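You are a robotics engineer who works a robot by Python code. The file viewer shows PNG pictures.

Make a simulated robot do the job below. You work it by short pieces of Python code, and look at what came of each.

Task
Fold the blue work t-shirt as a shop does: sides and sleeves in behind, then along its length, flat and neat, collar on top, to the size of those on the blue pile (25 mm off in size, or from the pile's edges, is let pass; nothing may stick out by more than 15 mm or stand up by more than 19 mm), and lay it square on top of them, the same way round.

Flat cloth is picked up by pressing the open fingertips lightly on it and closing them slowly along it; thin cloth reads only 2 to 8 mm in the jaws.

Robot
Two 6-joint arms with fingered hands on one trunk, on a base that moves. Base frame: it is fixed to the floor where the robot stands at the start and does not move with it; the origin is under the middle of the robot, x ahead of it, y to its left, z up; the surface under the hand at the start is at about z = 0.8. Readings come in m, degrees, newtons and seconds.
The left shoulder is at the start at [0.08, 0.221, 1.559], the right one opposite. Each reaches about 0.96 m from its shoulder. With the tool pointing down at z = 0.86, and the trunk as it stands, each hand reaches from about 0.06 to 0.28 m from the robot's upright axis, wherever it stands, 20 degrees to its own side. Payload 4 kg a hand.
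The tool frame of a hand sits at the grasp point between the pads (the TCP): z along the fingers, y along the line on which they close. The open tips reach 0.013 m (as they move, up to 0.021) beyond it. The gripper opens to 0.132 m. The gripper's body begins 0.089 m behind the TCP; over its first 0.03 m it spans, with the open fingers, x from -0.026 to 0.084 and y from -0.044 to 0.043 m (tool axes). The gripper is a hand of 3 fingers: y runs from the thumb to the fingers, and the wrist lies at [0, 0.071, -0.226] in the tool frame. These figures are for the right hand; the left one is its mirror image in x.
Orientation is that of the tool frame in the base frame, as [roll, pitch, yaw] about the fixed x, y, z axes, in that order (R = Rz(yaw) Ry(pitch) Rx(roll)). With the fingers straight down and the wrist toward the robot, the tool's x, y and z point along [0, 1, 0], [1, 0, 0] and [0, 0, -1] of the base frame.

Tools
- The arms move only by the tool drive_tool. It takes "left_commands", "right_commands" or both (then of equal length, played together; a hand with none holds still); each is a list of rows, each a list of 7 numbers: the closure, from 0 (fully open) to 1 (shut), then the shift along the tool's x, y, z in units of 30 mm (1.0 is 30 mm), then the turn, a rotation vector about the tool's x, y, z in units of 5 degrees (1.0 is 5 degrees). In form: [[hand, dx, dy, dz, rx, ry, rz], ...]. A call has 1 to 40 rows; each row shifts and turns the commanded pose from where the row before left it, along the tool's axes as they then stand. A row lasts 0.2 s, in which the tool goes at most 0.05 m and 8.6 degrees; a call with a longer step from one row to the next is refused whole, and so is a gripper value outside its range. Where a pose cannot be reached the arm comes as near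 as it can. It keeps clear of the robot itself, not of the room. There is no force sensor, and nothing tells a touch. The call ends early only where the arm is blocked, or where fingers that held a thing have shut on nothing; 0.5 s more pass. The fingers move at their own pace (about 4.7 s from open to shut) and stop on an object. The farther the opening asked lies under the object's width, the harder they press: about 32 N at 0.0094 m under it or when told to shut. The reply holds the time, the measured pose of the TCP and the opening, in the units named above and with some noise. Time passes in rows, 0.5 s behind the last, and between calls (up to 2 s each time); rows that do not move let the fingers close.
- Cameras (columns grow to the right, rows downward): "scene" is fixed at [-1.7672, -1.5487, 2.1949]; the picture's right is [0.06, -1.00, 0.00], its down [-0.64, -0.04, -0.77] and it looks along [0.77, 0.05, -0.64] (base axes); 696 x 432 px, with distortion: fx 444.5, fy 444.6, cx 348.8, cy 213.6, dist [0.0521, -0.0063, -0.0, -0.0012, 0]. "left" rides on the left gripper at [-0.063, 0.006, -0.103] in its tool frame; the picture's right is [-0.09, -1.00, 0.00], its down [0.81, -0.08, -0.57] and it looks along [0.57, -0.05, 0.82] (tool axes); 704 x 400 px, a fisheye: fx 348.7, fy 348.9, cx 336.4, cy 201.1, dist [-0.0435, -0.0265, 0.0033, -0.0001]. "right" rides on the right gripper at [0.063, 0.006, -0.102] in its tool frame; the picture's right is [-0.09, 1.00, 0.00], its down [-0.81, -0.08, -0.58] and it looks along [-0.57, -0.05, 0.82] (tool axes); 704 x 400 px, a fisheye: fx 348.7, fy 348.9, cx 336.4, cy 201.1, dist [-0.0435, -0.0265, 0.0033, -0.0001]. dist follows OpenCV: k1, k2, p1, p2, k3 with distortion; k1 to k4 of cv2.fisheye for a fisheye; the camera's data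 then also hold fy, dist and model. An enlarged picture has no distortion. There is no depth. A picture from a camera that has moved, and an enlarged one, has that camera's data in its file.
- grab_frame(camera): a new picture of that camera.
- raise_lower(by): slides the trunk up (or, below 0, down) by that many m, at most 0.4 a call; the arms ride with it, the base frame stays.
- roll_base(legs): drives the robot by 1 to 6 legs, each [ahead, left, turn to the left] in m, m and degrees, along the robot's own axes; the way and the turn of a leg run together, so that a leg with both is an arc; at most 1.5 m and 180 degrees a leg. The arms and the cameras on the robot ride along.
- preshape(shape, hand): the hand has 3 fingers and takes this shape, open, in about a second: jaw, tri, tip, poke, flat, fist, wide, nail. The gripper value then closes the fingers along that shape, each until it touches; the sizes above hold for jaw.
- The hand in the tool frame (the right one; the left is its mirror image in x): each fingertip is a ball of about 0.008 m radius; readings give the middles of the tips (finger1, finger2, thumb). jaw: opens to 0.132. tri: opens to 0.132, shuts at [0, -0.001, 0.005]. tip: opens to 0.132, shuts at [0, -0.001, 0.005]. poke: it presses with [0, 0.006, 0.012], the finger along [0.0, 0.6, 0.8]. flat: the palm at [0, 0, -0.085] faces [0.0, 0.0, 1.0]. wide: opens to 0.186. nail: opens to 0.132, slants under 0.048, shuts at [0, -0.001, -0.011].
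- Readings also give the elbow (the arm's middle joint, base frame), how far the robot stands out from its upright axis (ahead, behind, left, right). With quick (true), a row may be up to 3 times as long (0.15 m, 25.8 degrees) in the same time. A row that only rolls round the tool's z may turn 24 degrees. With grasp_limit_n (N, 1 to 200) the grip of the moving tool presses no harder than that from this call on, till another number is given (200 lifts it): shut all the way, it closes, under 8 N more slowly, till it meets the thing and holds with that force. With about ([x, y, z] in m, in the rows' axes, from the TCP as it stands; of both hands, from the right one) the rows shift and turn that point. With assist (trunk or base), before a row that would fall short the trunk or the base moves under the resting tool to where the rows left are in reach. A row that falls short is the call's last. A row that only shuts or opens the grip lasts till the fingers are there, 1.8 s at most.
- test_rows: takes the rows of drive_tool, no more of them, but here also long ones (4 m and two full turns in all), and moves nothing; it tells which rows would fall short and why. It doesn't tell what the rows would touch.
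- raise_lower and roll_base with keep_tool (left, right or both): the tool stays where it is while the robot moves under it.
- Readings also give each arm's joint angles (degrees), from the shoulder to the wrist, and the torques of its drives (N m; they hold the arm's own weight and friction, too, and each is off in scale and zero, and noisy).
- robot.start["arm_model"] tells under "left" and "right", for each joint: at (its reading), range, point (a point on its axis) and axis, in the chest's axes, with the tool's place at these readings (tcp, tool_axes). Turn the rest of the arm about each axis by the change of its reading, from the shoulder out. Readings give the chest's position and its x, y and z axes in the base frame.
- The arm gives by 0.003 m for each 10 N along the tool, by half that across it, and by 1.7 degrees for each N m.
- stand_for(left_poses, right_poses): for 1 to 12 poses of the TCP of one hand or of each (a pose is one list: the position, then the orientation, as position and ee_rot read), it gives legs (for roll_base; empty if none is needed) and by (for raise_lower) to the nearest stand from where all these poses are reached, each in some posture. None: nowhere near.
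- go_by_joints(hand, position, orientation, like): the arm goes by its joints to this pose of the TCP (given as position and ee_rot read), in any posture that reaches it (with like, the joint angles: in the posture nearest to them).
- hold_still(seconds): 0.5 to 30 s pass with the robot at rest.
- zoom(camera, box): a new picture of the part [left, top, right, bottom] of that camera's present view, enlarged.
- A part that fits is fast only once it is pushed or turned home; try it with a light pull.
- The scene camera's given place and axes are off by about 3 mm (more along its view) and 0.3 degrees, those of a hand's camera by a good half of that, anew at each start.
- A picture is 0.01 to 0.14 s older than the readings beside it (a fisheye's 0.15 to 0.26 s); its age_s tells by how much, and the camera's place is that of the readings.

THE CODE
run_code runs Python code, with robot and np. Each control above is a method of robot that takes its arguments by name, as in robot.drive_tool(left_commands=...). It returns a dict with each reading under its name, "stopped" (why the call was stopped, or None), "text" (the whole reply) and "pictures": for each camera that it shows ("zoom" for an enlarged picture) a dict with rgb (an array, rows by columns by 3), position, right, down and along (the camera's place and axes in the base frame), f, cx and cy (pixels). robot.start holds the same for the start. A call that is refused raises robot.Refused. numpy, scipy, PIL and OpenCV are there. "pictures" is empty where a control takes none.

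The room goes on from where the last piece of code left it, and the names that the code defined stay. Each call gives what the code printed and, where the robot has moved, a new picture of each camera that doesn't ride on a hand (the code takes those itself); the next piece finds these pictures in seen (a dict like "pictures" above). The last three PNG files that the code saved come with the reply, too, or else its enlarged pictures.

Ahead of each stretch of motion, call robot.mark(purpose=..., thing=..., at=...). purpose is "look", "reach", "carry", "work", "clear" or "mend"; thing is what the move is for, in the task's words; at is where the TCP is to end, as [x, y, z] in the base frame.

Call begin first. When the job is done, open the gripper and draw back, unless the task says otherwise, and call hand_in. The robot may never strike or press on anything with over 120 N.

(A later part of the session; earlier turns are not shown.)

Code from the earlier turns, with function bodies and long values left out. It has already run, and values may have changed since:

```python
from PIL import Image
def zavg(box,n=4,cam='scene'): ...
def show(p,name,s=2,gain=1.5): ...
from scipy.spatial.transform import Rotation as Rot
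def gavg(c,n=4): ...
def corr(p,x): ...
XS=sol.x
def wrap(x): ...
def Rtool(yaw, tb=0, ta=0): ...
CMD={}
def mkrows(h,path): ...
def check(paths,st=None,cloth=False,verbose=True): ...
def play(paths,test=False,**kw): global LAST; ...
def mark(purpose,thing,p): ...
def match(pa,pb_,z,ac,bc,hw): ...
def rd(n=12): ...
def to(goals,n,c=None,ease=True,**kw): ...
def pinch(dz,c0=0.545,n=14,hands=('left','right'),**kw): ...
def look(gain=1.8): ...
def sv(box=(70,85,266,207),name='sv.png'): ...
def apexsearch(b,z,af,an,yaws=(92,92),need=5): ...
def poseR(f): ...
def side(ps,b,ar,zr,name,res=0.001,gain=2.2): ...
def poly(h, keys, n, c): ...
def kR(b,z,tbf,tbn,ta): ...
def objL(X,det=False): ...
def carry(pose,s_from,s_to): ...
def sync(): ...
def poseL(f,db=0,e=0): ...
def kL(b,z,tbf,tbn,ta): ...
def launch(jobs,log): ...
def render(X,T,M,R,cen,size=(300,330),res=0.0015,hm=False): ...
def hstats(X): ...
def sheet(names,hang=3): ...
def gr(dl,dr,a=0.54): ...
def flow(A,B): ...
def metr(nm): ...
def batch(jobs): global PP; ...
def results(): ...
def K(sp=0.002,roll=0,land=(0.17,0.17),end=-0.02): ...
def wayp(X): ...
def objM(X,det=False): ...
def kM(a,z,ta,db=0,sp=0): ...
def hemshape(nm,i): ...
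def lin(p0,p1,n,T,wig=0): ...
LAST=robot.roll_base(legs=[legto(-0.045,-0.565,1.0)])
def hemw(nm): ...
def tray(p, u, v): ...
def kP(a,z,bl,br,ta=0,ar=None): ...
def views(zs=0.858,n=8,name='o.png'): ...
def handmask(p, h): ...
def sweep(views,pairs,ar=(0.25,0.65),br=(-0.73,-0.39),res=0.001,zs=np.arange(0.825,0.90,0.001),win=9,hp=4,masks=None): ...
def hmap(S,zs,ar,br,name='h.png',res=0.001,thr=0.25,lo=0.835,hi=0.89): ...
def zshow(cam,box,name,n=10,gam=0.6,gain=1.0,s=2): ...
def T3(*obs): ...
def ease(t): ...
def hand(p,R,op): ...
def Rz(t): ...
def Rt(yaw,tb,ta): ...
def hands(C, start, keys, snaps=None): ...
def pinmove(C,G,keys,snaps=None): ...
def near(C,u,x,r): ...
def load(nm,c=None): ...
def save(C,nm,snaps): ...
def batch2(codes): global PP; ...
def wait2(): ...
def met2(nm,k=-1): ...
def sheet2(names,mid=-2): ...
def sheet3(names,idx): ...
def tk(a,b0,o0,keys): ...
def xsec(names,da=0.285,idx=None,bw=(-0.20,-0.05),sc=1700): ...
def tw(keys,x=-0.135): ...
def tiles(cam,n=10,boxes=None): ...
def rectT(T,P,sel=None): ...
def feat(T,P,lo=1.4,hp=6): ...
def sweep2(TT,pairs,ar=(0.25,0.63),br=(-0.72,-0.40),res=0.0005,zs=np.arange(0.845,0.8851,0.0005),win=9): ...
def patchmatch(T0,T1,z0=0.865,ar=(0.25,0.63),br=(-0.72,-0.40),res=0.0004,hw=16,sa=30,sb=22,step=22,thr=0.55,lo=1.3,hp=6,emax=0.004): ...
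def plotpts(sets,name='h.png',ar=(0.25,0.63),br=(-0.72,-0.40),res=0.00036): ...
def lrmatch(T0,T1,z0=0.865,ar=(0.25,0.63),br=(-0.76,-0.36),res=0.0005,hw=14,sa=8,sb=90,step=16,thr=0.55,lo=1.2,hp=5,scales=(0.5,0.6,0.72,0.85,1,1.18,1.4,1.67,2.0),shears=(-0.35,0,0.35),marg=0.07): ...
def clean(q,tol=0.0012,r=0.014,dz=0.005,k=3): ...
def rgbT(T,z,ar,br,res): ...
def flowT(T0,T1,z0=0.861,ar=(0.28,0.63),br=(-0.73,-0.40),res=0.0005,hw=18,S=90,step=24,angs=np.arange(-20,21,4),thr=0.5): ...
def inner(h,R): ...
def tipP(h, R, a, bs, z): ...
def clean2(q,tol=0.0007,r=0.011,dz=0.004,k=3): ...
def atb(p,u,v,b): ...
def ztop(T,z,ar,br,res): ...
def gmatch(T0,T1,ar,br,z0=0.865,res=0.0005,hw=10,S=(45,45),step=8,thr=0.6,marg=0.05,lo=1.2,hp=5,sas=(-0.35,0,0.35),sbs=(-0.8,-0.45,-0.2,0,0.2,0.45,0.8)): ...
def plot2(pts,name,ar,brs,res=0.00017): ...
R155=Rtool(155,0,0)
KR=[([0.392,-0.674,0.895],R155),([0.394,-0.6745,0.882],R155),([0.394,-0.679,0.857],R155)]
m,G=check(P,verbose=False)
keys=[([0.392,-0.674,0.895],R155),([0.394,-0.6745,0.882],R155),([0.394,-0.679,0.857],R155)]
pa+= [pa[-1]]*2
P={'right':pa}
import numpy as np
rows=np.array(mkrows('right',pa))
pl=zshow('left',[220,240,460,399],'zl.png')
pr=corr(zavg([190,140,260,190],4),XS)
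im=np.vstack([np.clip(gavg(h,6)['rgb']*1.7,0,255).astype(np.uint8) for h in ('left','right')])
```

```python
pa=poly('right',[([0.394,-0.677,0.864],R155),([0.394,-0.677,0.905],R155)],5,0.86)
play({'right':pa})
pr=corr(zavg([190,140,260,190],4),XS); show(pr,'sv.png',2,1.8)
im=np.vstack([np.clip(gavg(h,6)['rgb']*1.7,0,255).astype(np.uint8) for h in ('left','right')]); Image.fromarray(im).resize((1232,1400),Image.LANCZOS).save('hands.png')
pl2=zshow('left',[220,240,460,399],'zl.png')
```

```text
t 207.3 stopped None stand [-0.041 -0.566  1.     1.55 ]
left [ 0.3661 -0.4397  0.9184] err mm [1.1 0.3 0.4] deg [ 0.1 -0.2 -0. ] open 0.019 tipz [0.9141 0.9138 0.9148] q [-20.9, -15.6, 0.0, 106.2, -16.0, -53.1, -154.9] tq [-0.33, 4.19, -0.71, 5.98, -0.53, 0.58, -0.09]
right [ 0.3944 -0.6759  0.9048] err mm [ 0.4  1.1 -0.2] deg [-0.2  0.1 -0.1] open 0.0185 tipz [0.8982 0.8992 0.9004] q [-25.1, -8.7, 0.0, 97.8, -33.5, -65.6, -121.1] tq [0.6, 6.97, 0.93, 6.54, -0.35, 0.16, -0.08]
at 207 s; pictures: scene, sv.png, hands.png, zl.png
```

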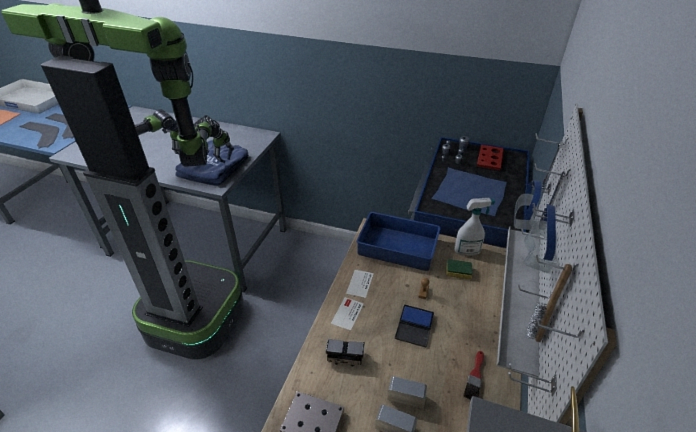

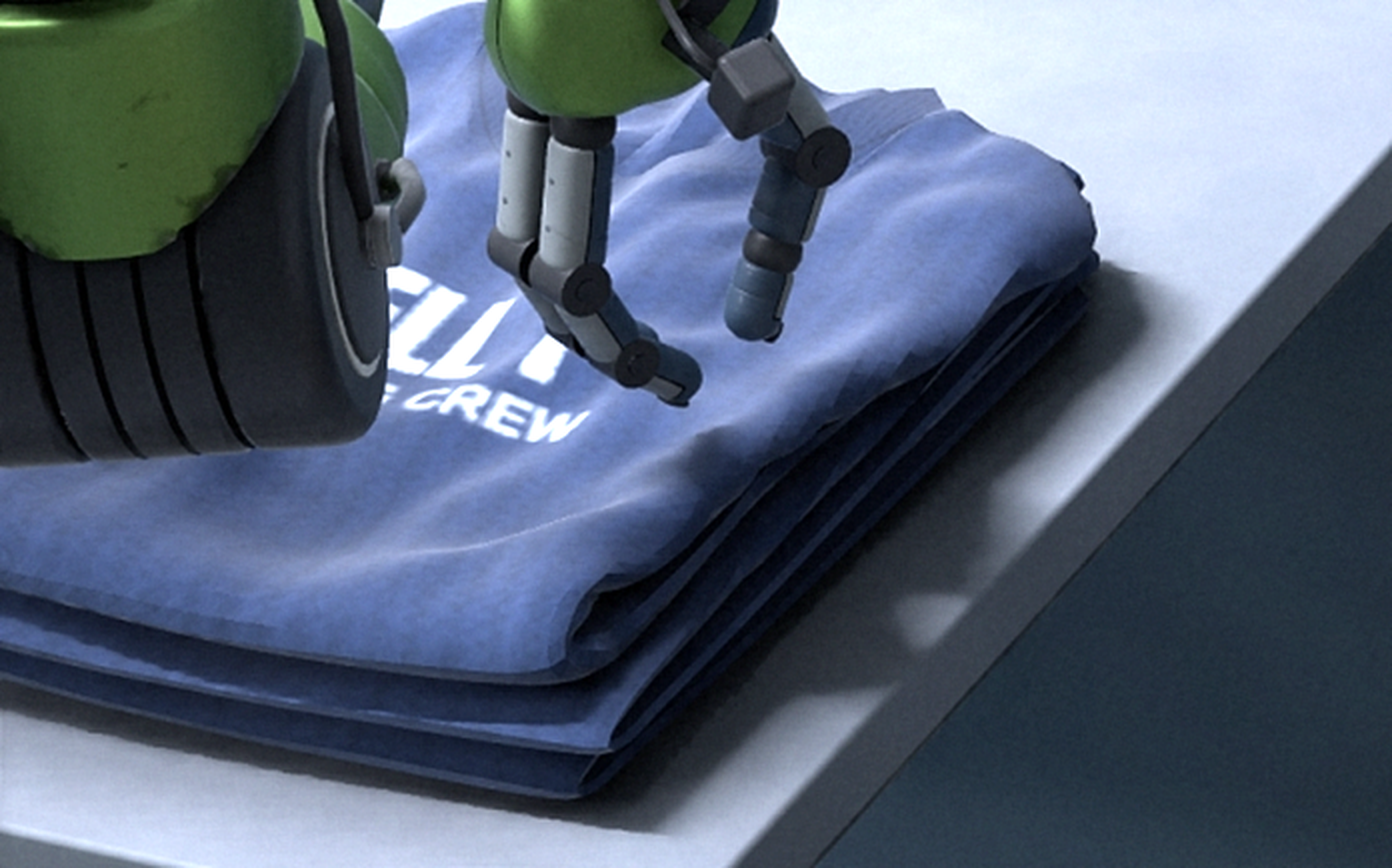

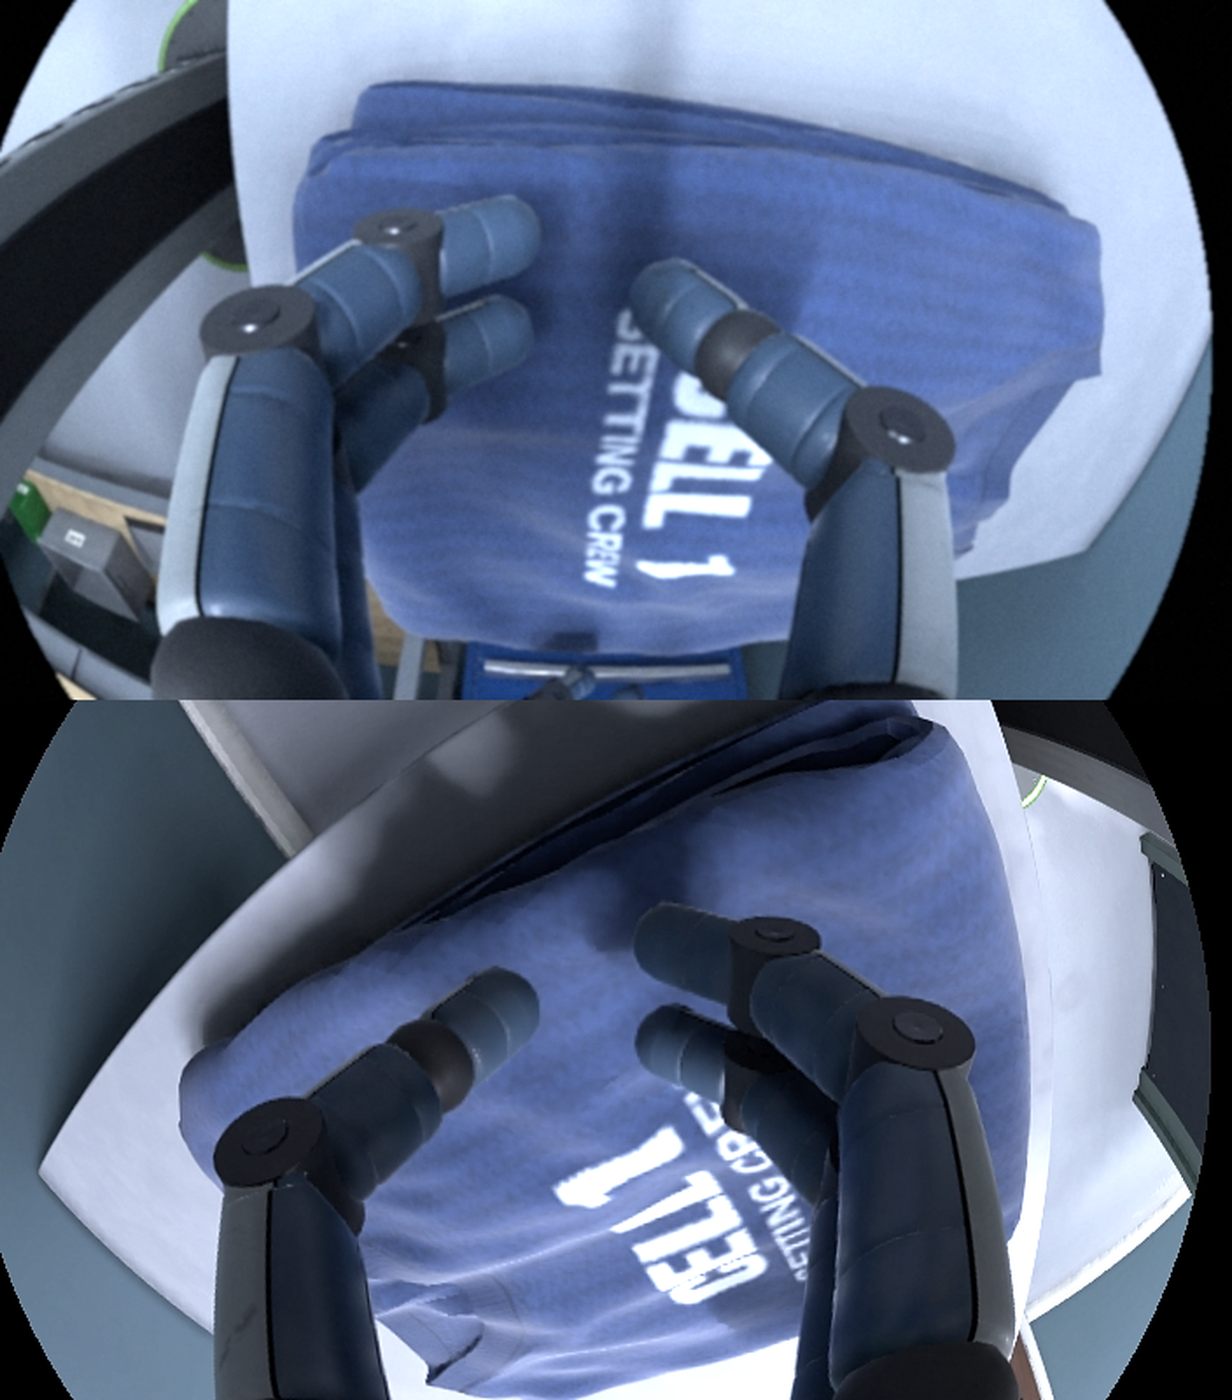

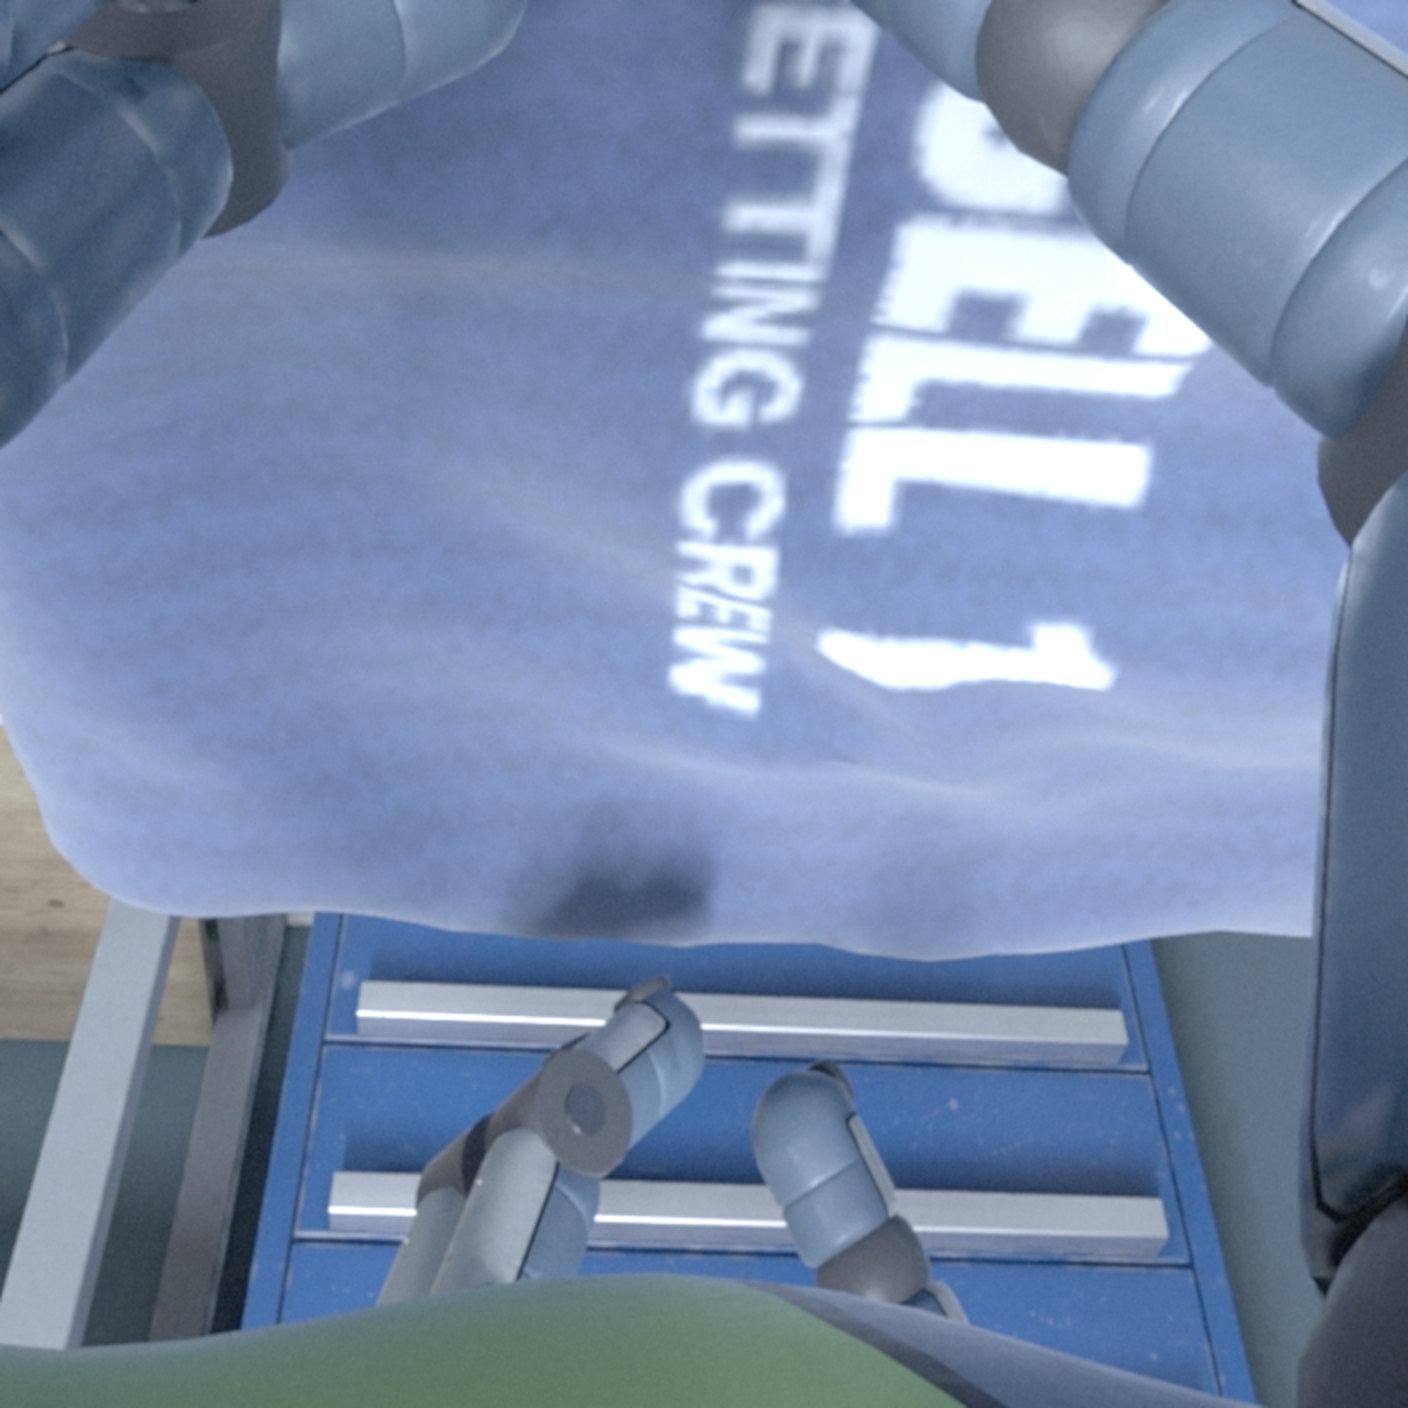

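```python
def sil(p,us,v0=430,v1=500):
    g=p['rgb'].astype(float); out=[]
    for u in us:
        col=g[v0:v1,u-1:u+2].mean(1); d=np.abs(np.diff(col,axis=0)).sum(1)
        i=np.argmax(d>max(18,0.5*d.max())); 
        w=d[max(i-1,0):i+3]; vv=v0+0.5+ (np.arange(max(i-1,0),i+3)*w).sum()/w.sum()
        out.append(vv)
    return out
us=list(range(60,650,30))
for nm,p in (('before',pl),('after',pl2)):
    print(nm)
    for u,v in zip(us,sil(p,us)):
        print(u*2,round(v*2),atb(p,u,v,-0.672).round(4),atb(p,u,v,-0.68).round(4),atb(p,u,v,-0.688).round(4))
```

```text
before
120 899 [ 0.2905 -0.672   0.8716] [ 0.2886 -0.68    0.8676] [ 0.2868 -0.688   0.8635]
180 917 [ 0.3012 -0.672   0.8742] [ 0.2997 -0.68    0.8701] [ 0.2981 -0.688   0.8661]
240 912 [ 0.3111 -0.672   0.873 ] [ 0.3098 -0.68    0.8689] [ 0.3085 -0.688   0.8649]
300 923 [ 0.3215 -0.672   0.8743] [ 0.3205 -0.68    0.8703] [ 0.3195 -0.688   0.8663]
360 911 [ 0.3314 -0.672   0.872 ] [ 0.3306 -0.68    0.8679] [ 0.3299 -0.688   0.8638]
420 984 [ 0.3431 -0.672   0.8834] [ 0.3427 -0.68    0.8797] [ 0.3422 -0.688   0.8759]
480 986 [ 0.3531 -0.672   0.8834] [ 0.3529 -0.68    0.8796] [ 0.3528 -0.688   0.8759]
540 940 [ 0.3626 -0.672   0.8755] [ 0.3627 -0.68    0.8716] [ 0.3628 -0.688   0.8676]
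600 943 [ 0.373  -0.672   0.8755] [ 0.3733 -0.68    0.8716] [ 0.3737 -0.688   0.8676]
660 949 [ 0.3833 -0.672   0.8761] [ 0.384  -0.68    0.8722] [ 0.3847 -0.688   0.8682]
720 955 [ 0.3937 -0.672   0.8768] [ 0.3947 -0.68    0.8729] [ 0.3956 -0.688   0.869 ]
780 959 [ 0.4041 -0.672   0.8769] [ 0.4053 -0.68    0.873 ] [ 0.4066 -0.688   0.8691]
840 968 [ 0.4145 -0.672   0.878 ] [ 0.416  -0.68    0.8742] [ 0.4175 -0.688   0.8703]
900 969 [ 0.425  -0.672   0.8778] [ 0.4268 -0.68    0.8739] [ 0.4286 -0.688   0.87  ]
960 964 [ 0.4357 -0.672   0.8765] [ 0.4378 -0.68    0.8726] [ 0.4398 -0.688   0.8686]
1020 959 [ 0.4465 -0.672   0.8752] [ 0.4489 -0.68    0.8712] [ 0.4512 -0.688   0.8673]
1080 953 [ 0.4575 -0.672   0.8737] [ 0.4601 -0.68    0.8697] [ 0.4628 -0.688   0.8657]
1140 940 [ 0.4688 -0.672   0.8711] [ 0.4718 -0.68    0.867 ] [ 0.4748 -0.688   0.863 ]
1200 931 [ 0.4803 -0.672   0.8691] [ 0.4836 -0.68    0.8649] [ 0.4869 -0.688   0.8608]
1260 931 [ 0.4914 -0.672   0.8687] [ 0.495  -0.68    0.8645] [ 0.4986 -0.688   0.8604]
after
120 900 [ 0.2906 -0.672   0.872 ] [ 0.2888 -0.68    0.8679] [ 0.2869 -0.688   0.8638]
180 915 [ 0.3012 -0.672   0.8739] [ 0.2997 -0.68    0.8699] [ 0.2981 -0.688   0.8659]
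240 915 [ 0.3113 -0.672   0.8735] [ 0.31   -0.68    0.8695] [ 0.3087 -0.688   0.8655]
300 923 [ 0.3216 -0.672   0.8744] [ 0.3206 -0.68    0.8704] [ 0.3196 -0.688   0.8664]
360 914 [ 0.3315 -0.672   0.8725] [ 0.3308 -0.68    0.8684] [ 0.33   -0.688   0.8644]
420 923 [ 0.342  -0.672   0.8737] [ 0.3415 -0.68    0.8696] [ 0.341  -0.688   0.8656]
480 985 [ 0.3532 -0.672   0.8833] [ 0.353  -0.68    0.8796] [ 0.3529 -0.688   0.8758]
540 987 [ 0.3632 -0.672   0.8833] [ 0.3633 -0.68    0.8795] [ 0.3635 -0.688   0.8758]
600 990 [ 0.3733 -0.672   0.8833] [ 0.3737 -0.68    0.8795] [ 0.3741 -0.688   0.8758]
660 944 [ 0.3834 -0.672   0.8754] [ 0.3841 -0.68    0.8714] [ 0.3847 -0.688   0.8674]
720 942 [ 0.3939 -0.672   0.8746] [ 0.3948 -0.68    0.8706] [ 0.3957 -0.688   0.8666]
780 942 [ 0.4044 -0.672   0.8742] [ 0.4056 -0.68    0.8702] [ 0.4068 -0.688   0.8662]
840 948 [ 0.4148 -0.672   0.8747] [ 0.4164 -0.68    0.8708] [ 0.4179 -0.688   0.8668]
900 958 [ 0.4253 -0.672   0.8759] [ 0.4271 -0.68    0.872 ] [ 0.4289 -0.688   0.868 ]
960 958 [ 0.4359 -0.672   0.8755] [ 0.438  -0.68    0.8715] [ 0.4401 -0.688   0.8676]
1020 953 [ 0.4467 -0.672   0.8742] [ 0.4491 -0.68    0.8702] [ 0.4515 -0.688   0.8662]
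1080 948 [ 0.4577 -0.672   0.8729] [ 0.4604 -0.68    0.8689] [ 0.4631 -0.688   0.8649]
1140 939 [ 0.469  -0.672   0.8708] [ 0.472  -0.68    0.8667] [ 0.475  -0.688   0.8626]
1200 931 [ 0.4803 -0.672   0.8691] [ 0.4836 -0.68    0.8649] [ 0.4869 -0.688   0.8608]
1260 932 [ 0.4914 -0.672   0.8688] [ 0.495  -0.68    0.8646] [ 0.4986 -0.688   0.8605]
at 207 s; pictures: none, as the robot has not moved
```

```python
keys=[([0.345,-0.670,0.905],R155),([0.326,-0.668,0.897],R155),([0.324,-0.668,0.882],R155),([0.324,-0.672,0.857],R155)]
pa=poly('right',keys,10,0.86); pa+=[pa[-1]]*2
P={'right':pa}
r=play(P,test=True)
if 'every row is in reach' in r['text']:
    mark('work','blue work t-shirt',[0.324,-0.672,0.857])
    play(P)
    pr=corr(zavg([190,140,260,190],4),XS); show(pr,'sv.png',2,1.8)
    im=np.vstack([np.clip(gavg(h,6)['rgb']*1.7,0,255).astype(np.uint8) for h in ('left','right')]); Image.fromarray(im).resize((1232,1400),Image.LANCZOS).save('hands.png')
```

```text
every row is in reach
right fingertips at the last pose, as now bent (base frame): [[0.119, -0.729, 0.851], [0.136, -0.712, 0.852], [0.156, -0.744, 0.853]]
t 209.8 stopped None stand [-0.041 -0.566  1.     1.551]
left [ 0.3647 -0.4393  0.9188] err mm [-0.3  0.7  0.8] deg [ 0.1 -0.3 -0. ] open 0.019 tipz [0.9144 0.9142 0.9152] q [-20.9, -15.6, 0.0, 106.1, -16.0, -53.1, -154.9] tq [-0.47, 3.95, -0.44, 6.08, -0.55, 0.65, -0.09]
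right [ 0.3243 -0.6697  0.8617] err mm [0.3 2.3 4.7] deg [-0.1 -0.  -0.1] open 0.0187 tipz [0.857  0.8561 0.8578] q [-32.8, -15.9, 0.0, 96.7, -38.1, -63.3, -108.8] tq [0.82, 1.05, 0.42, 1.77, -0.04, 0.02, -0.02]
at 210 s; pictures: scene, sv.png, hands.png
```

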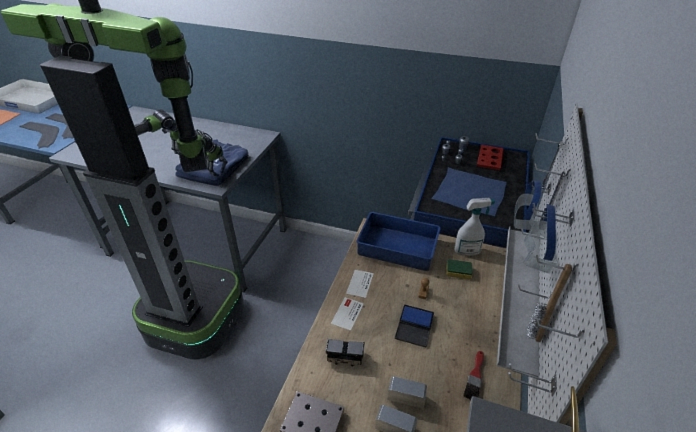

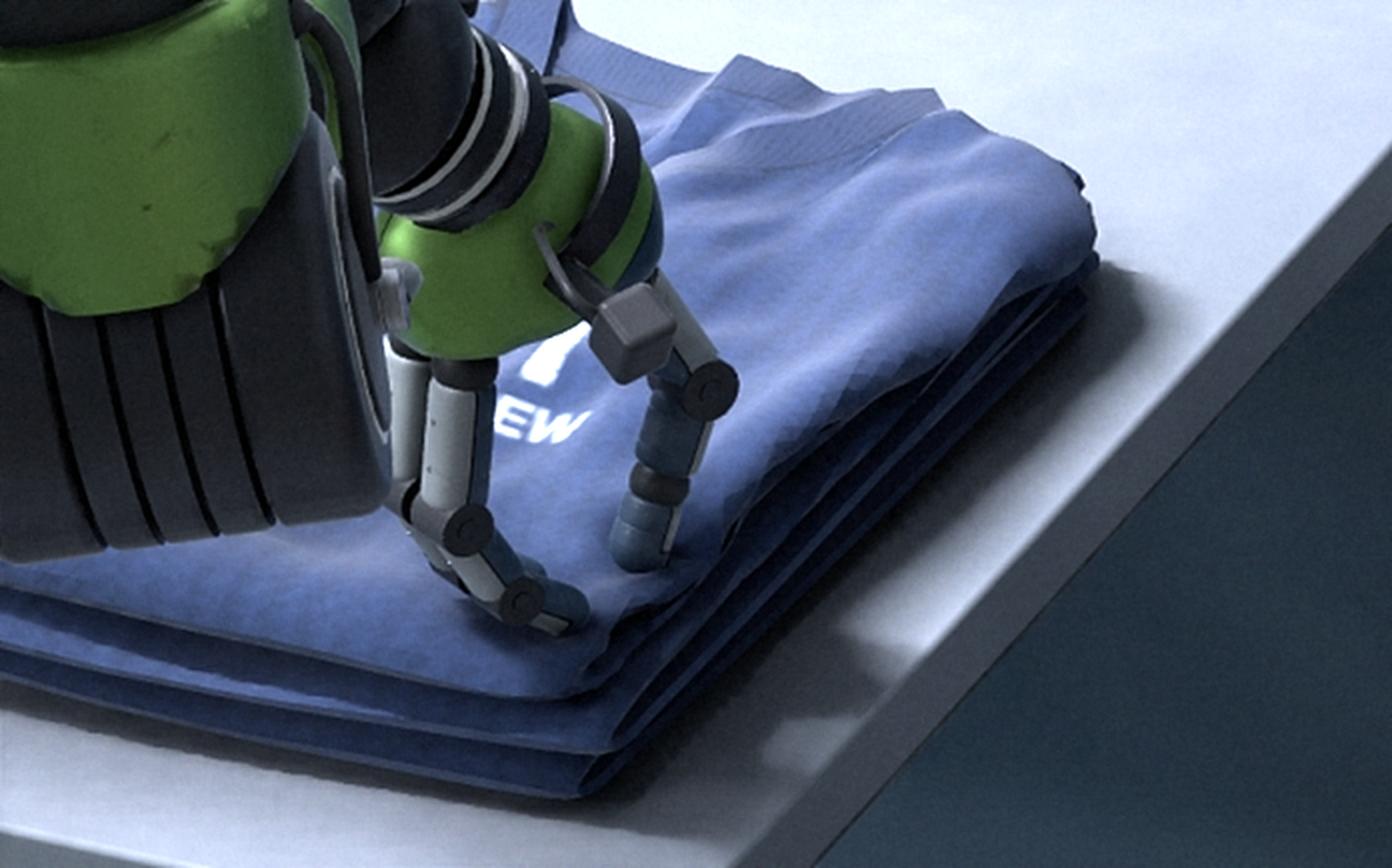

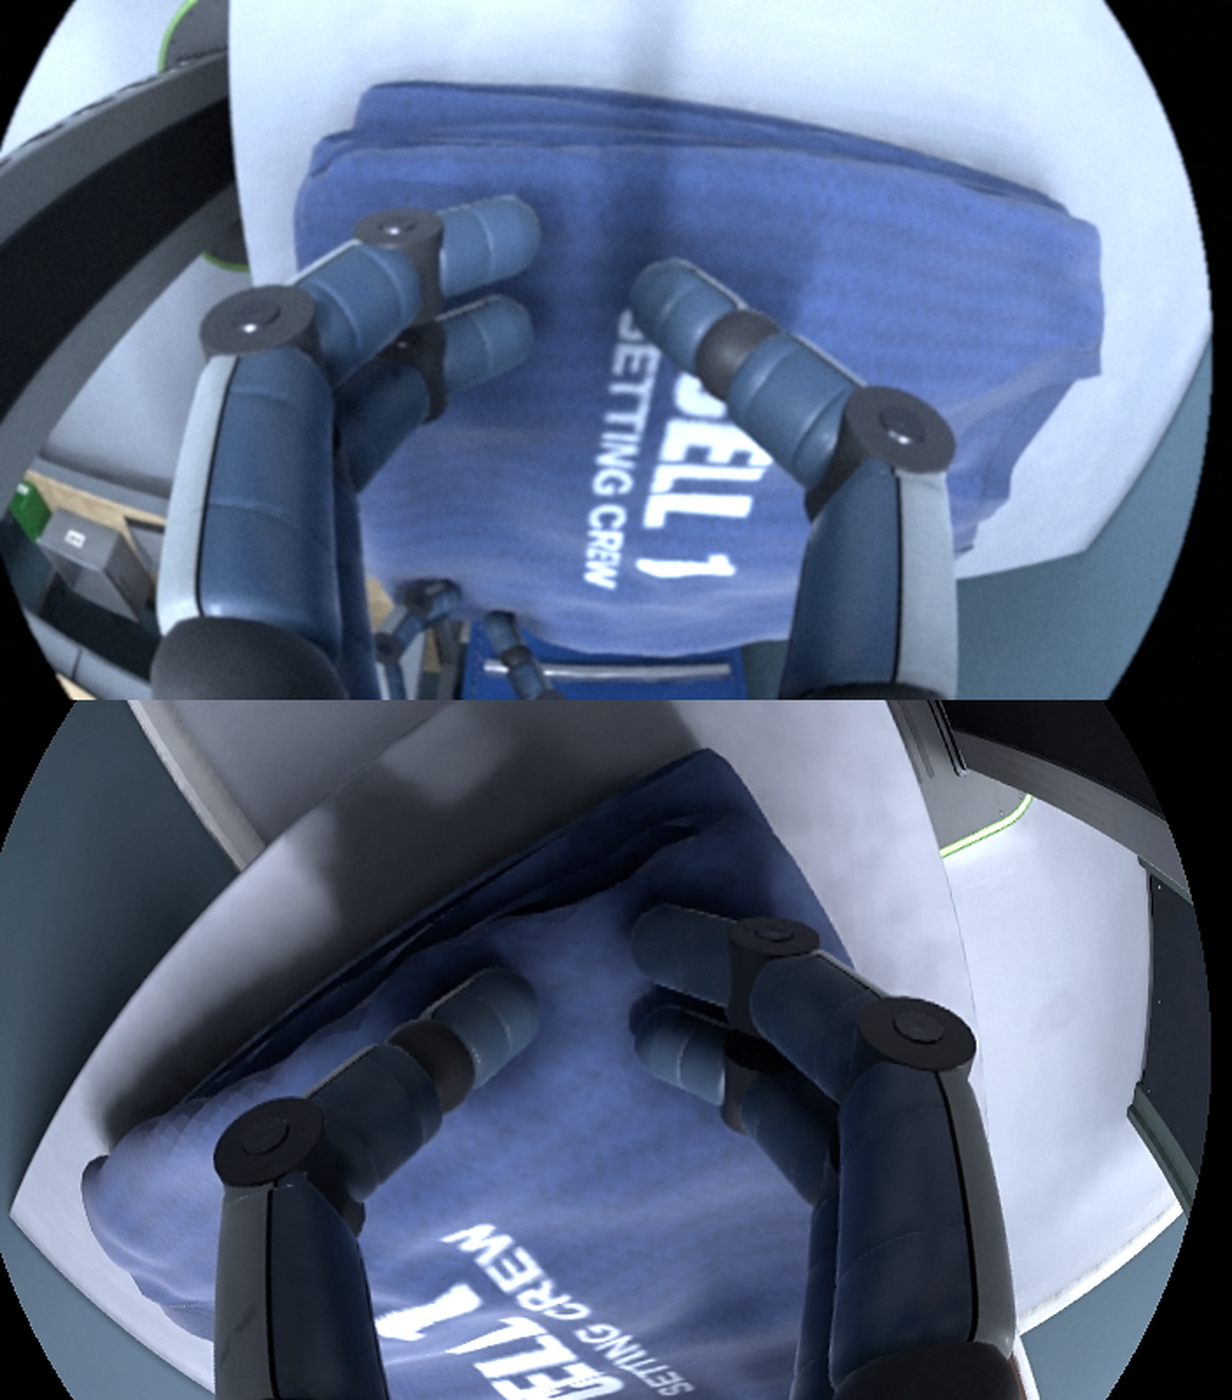

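```python
pa=poly('right',[([0.324,-0.670,0.865],R155),([0.324,-0.670,0.912],R155)],5,0.86)
play({'right':pa})
pr=corr(zavg([190,140,260,190],4),XS); show(pr,'sv.png',2,1.8)
im=np.vstack([np.clip(gavg(h,6)['rgb']*1.7,0,255).astype(np.uint8) for h in ('left','right')]); Image.fromarray(im).resize((1232,1400),Image.LANCZOS).save('hands.png')
pl3=zshow('left',[220,240,460,399],'zl.png')
```

```text
t 211.3 stopped None stand [-0.041 -0.566  1.     1.55 ]
left [ 0.3659 -0.4397  0.9185] err mm [0.9 0.3 0.5] deg [ 0.1 -0.2 -0. ] open 0.019 tipz [0.9142 0.9139 0.9149] q [-20.9, -15.6, 0.0, 106.2, -16.0, -53.1, -154.9] tq [-0.33, 4.14, -0.77, 6.03, -0.58, 0.6, -0.07]
right [ 0.3244 -0.6692  0.9118] err mm [ 0.4  0.8 -0.2] deg [-0.2  0.1 -0.1] open 0.0192 tipz [0.9071 0.9062 0.908 ] q [-33.1, -17.4, 0.0, 106.5, -36.1, -70.1, -114.0] tq [0.75, 2.53, 0.08, 7.42, -0.32, -0.06, -0.01]
at 211 s; pictures: scene, sv.png, hands.png, zl.png
```

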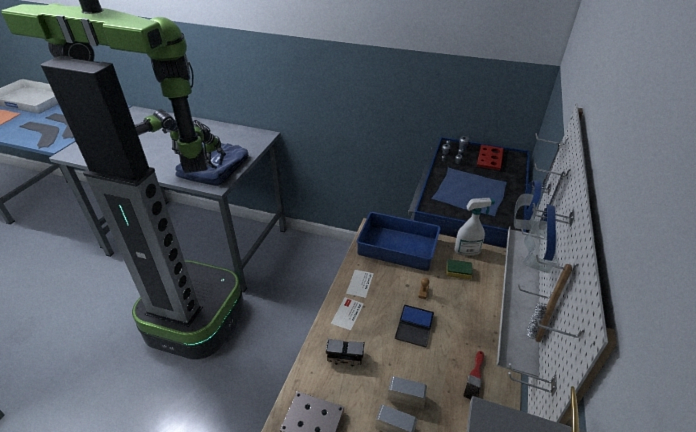

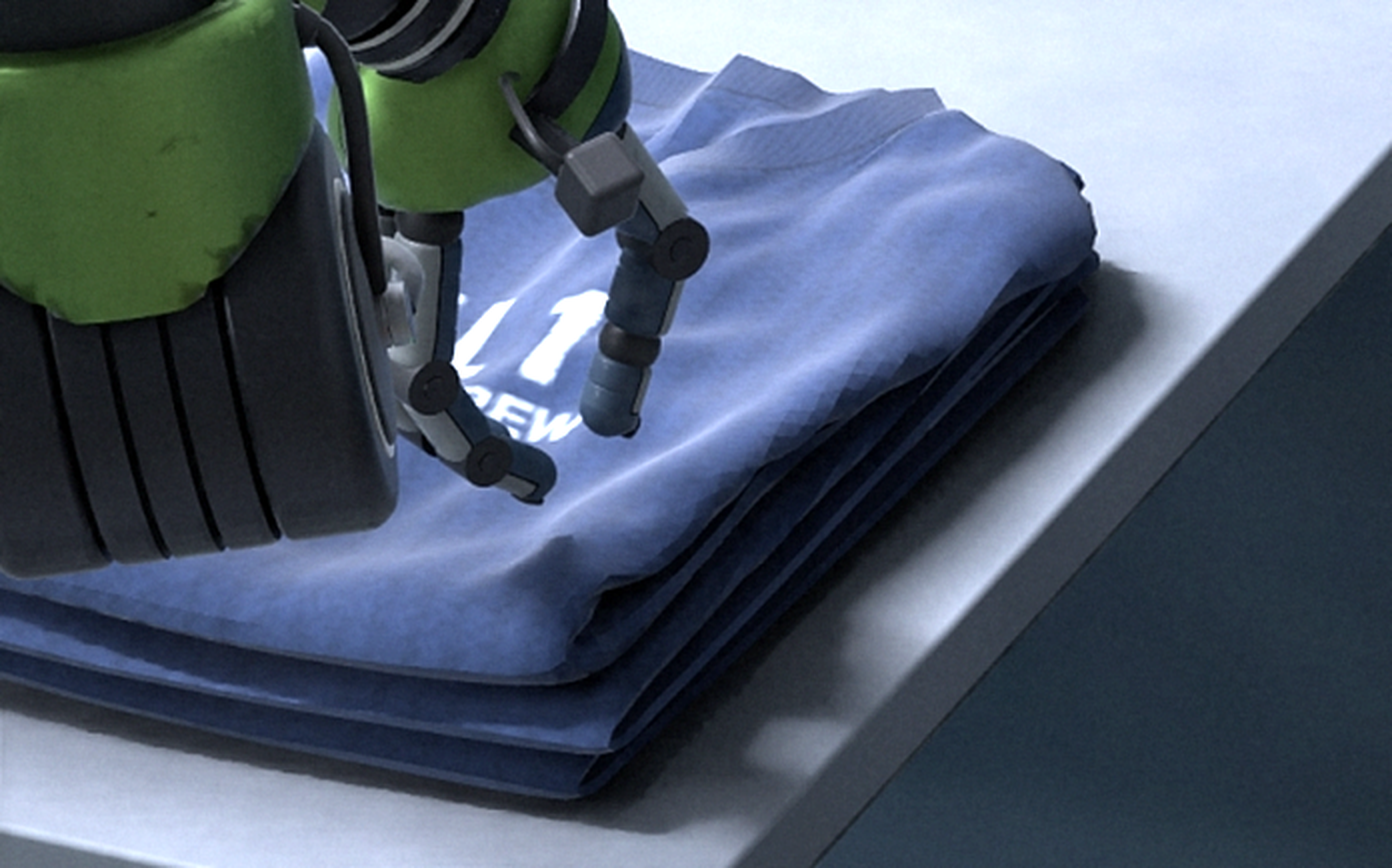

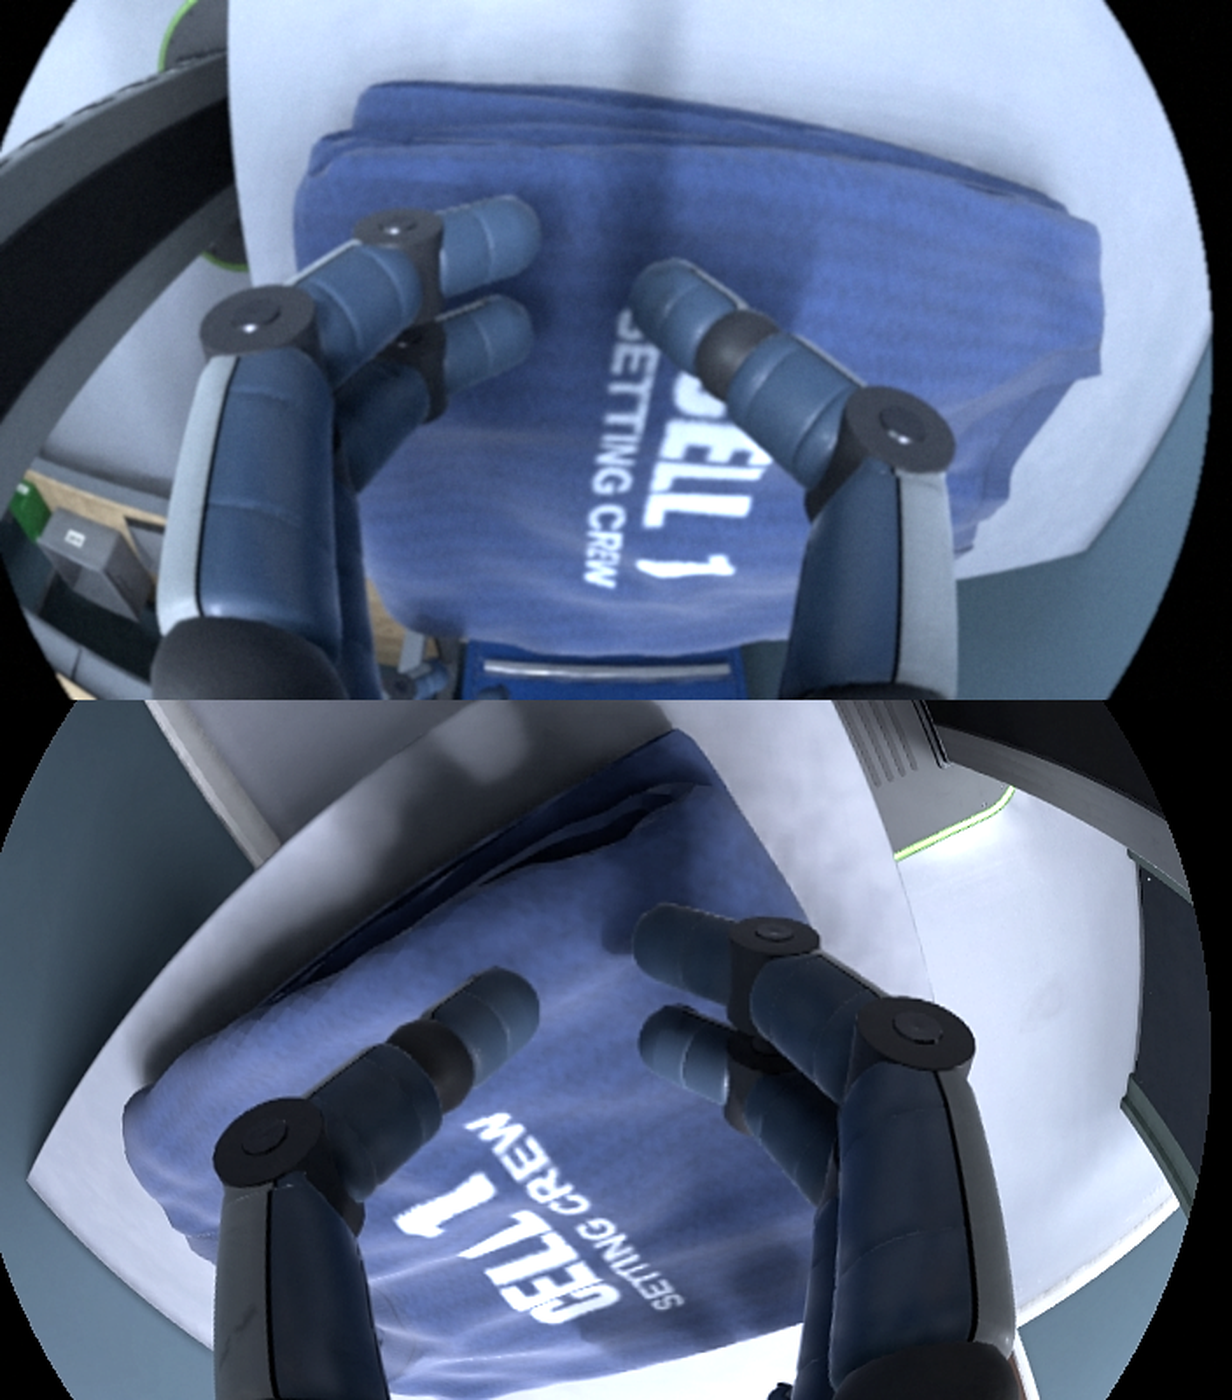

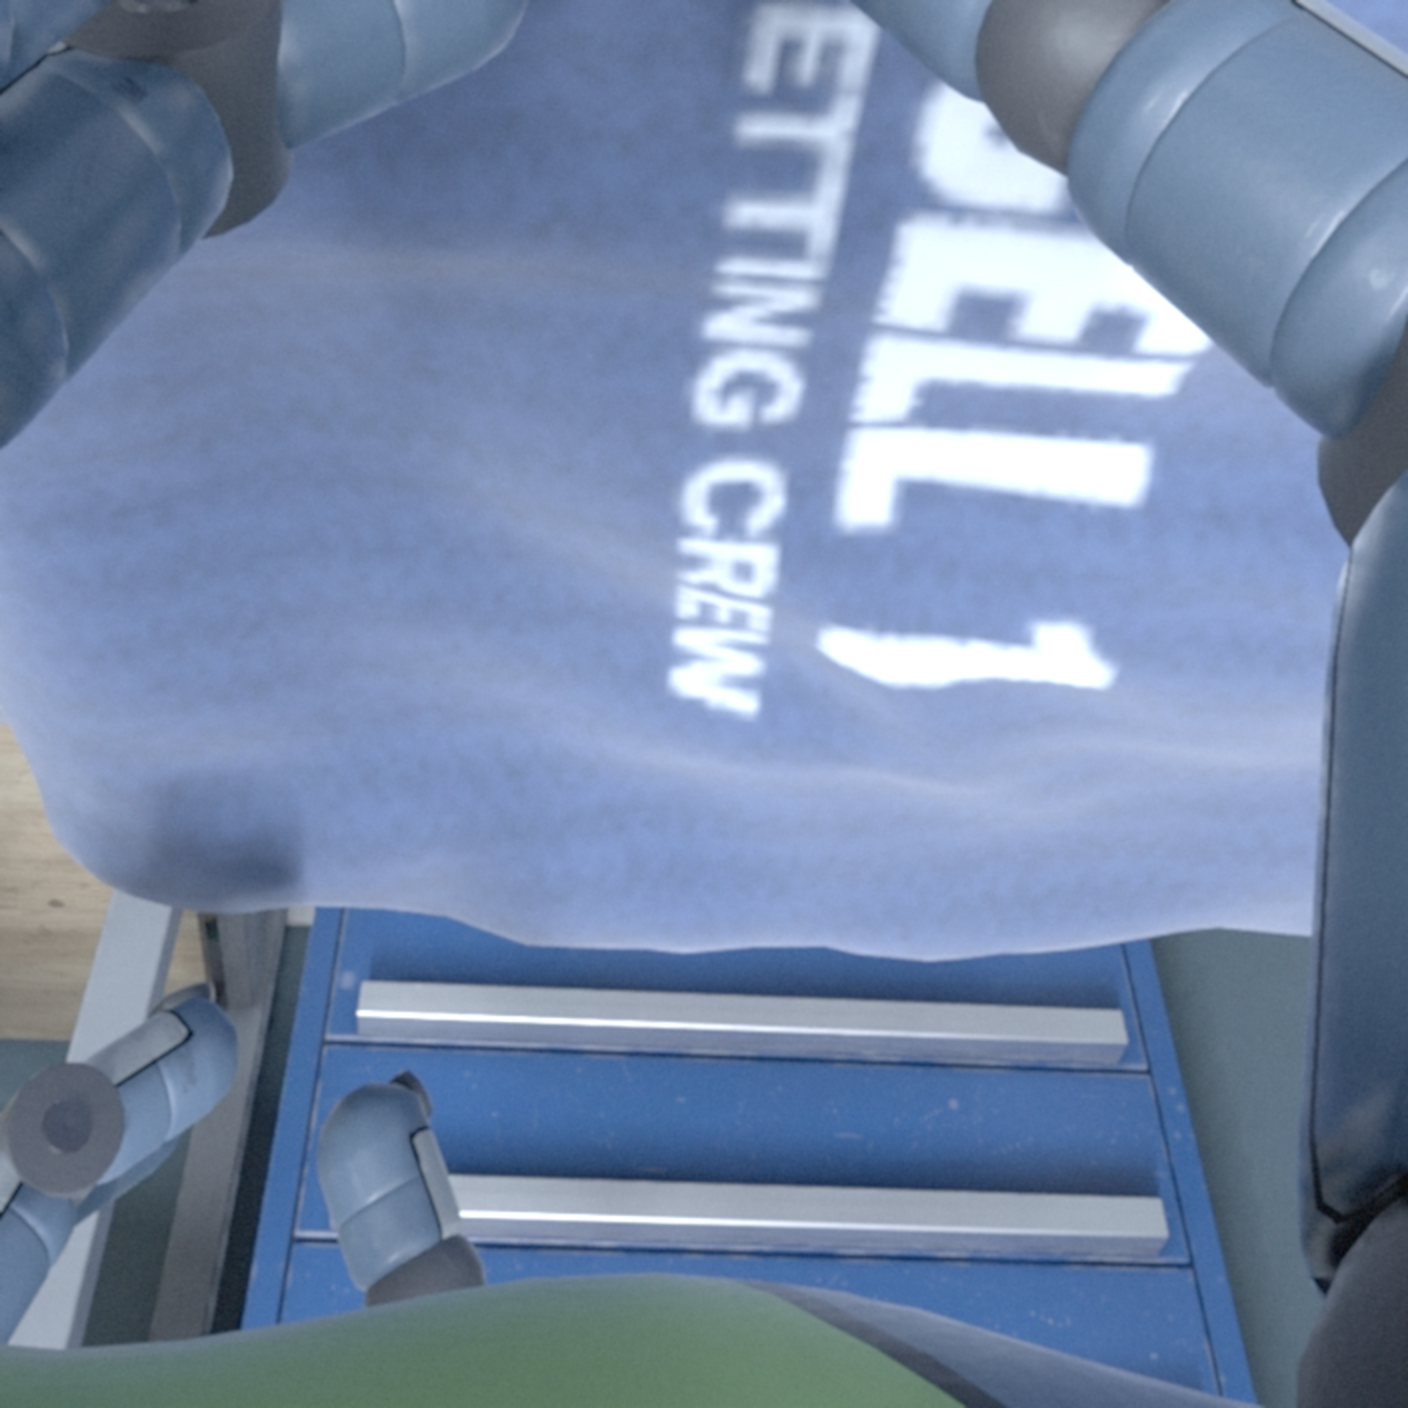

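```python
z1=zshow('right',[230,0,450,160],'z1.png',n=8,gam=0.5,gain=1.3)
z2=zshow('right',[60,70,300,260],'z2.png',n=8,gam=0.5,gain=1.3)
```

```text
at 211 s; pictures: z1.png, z2.png
```

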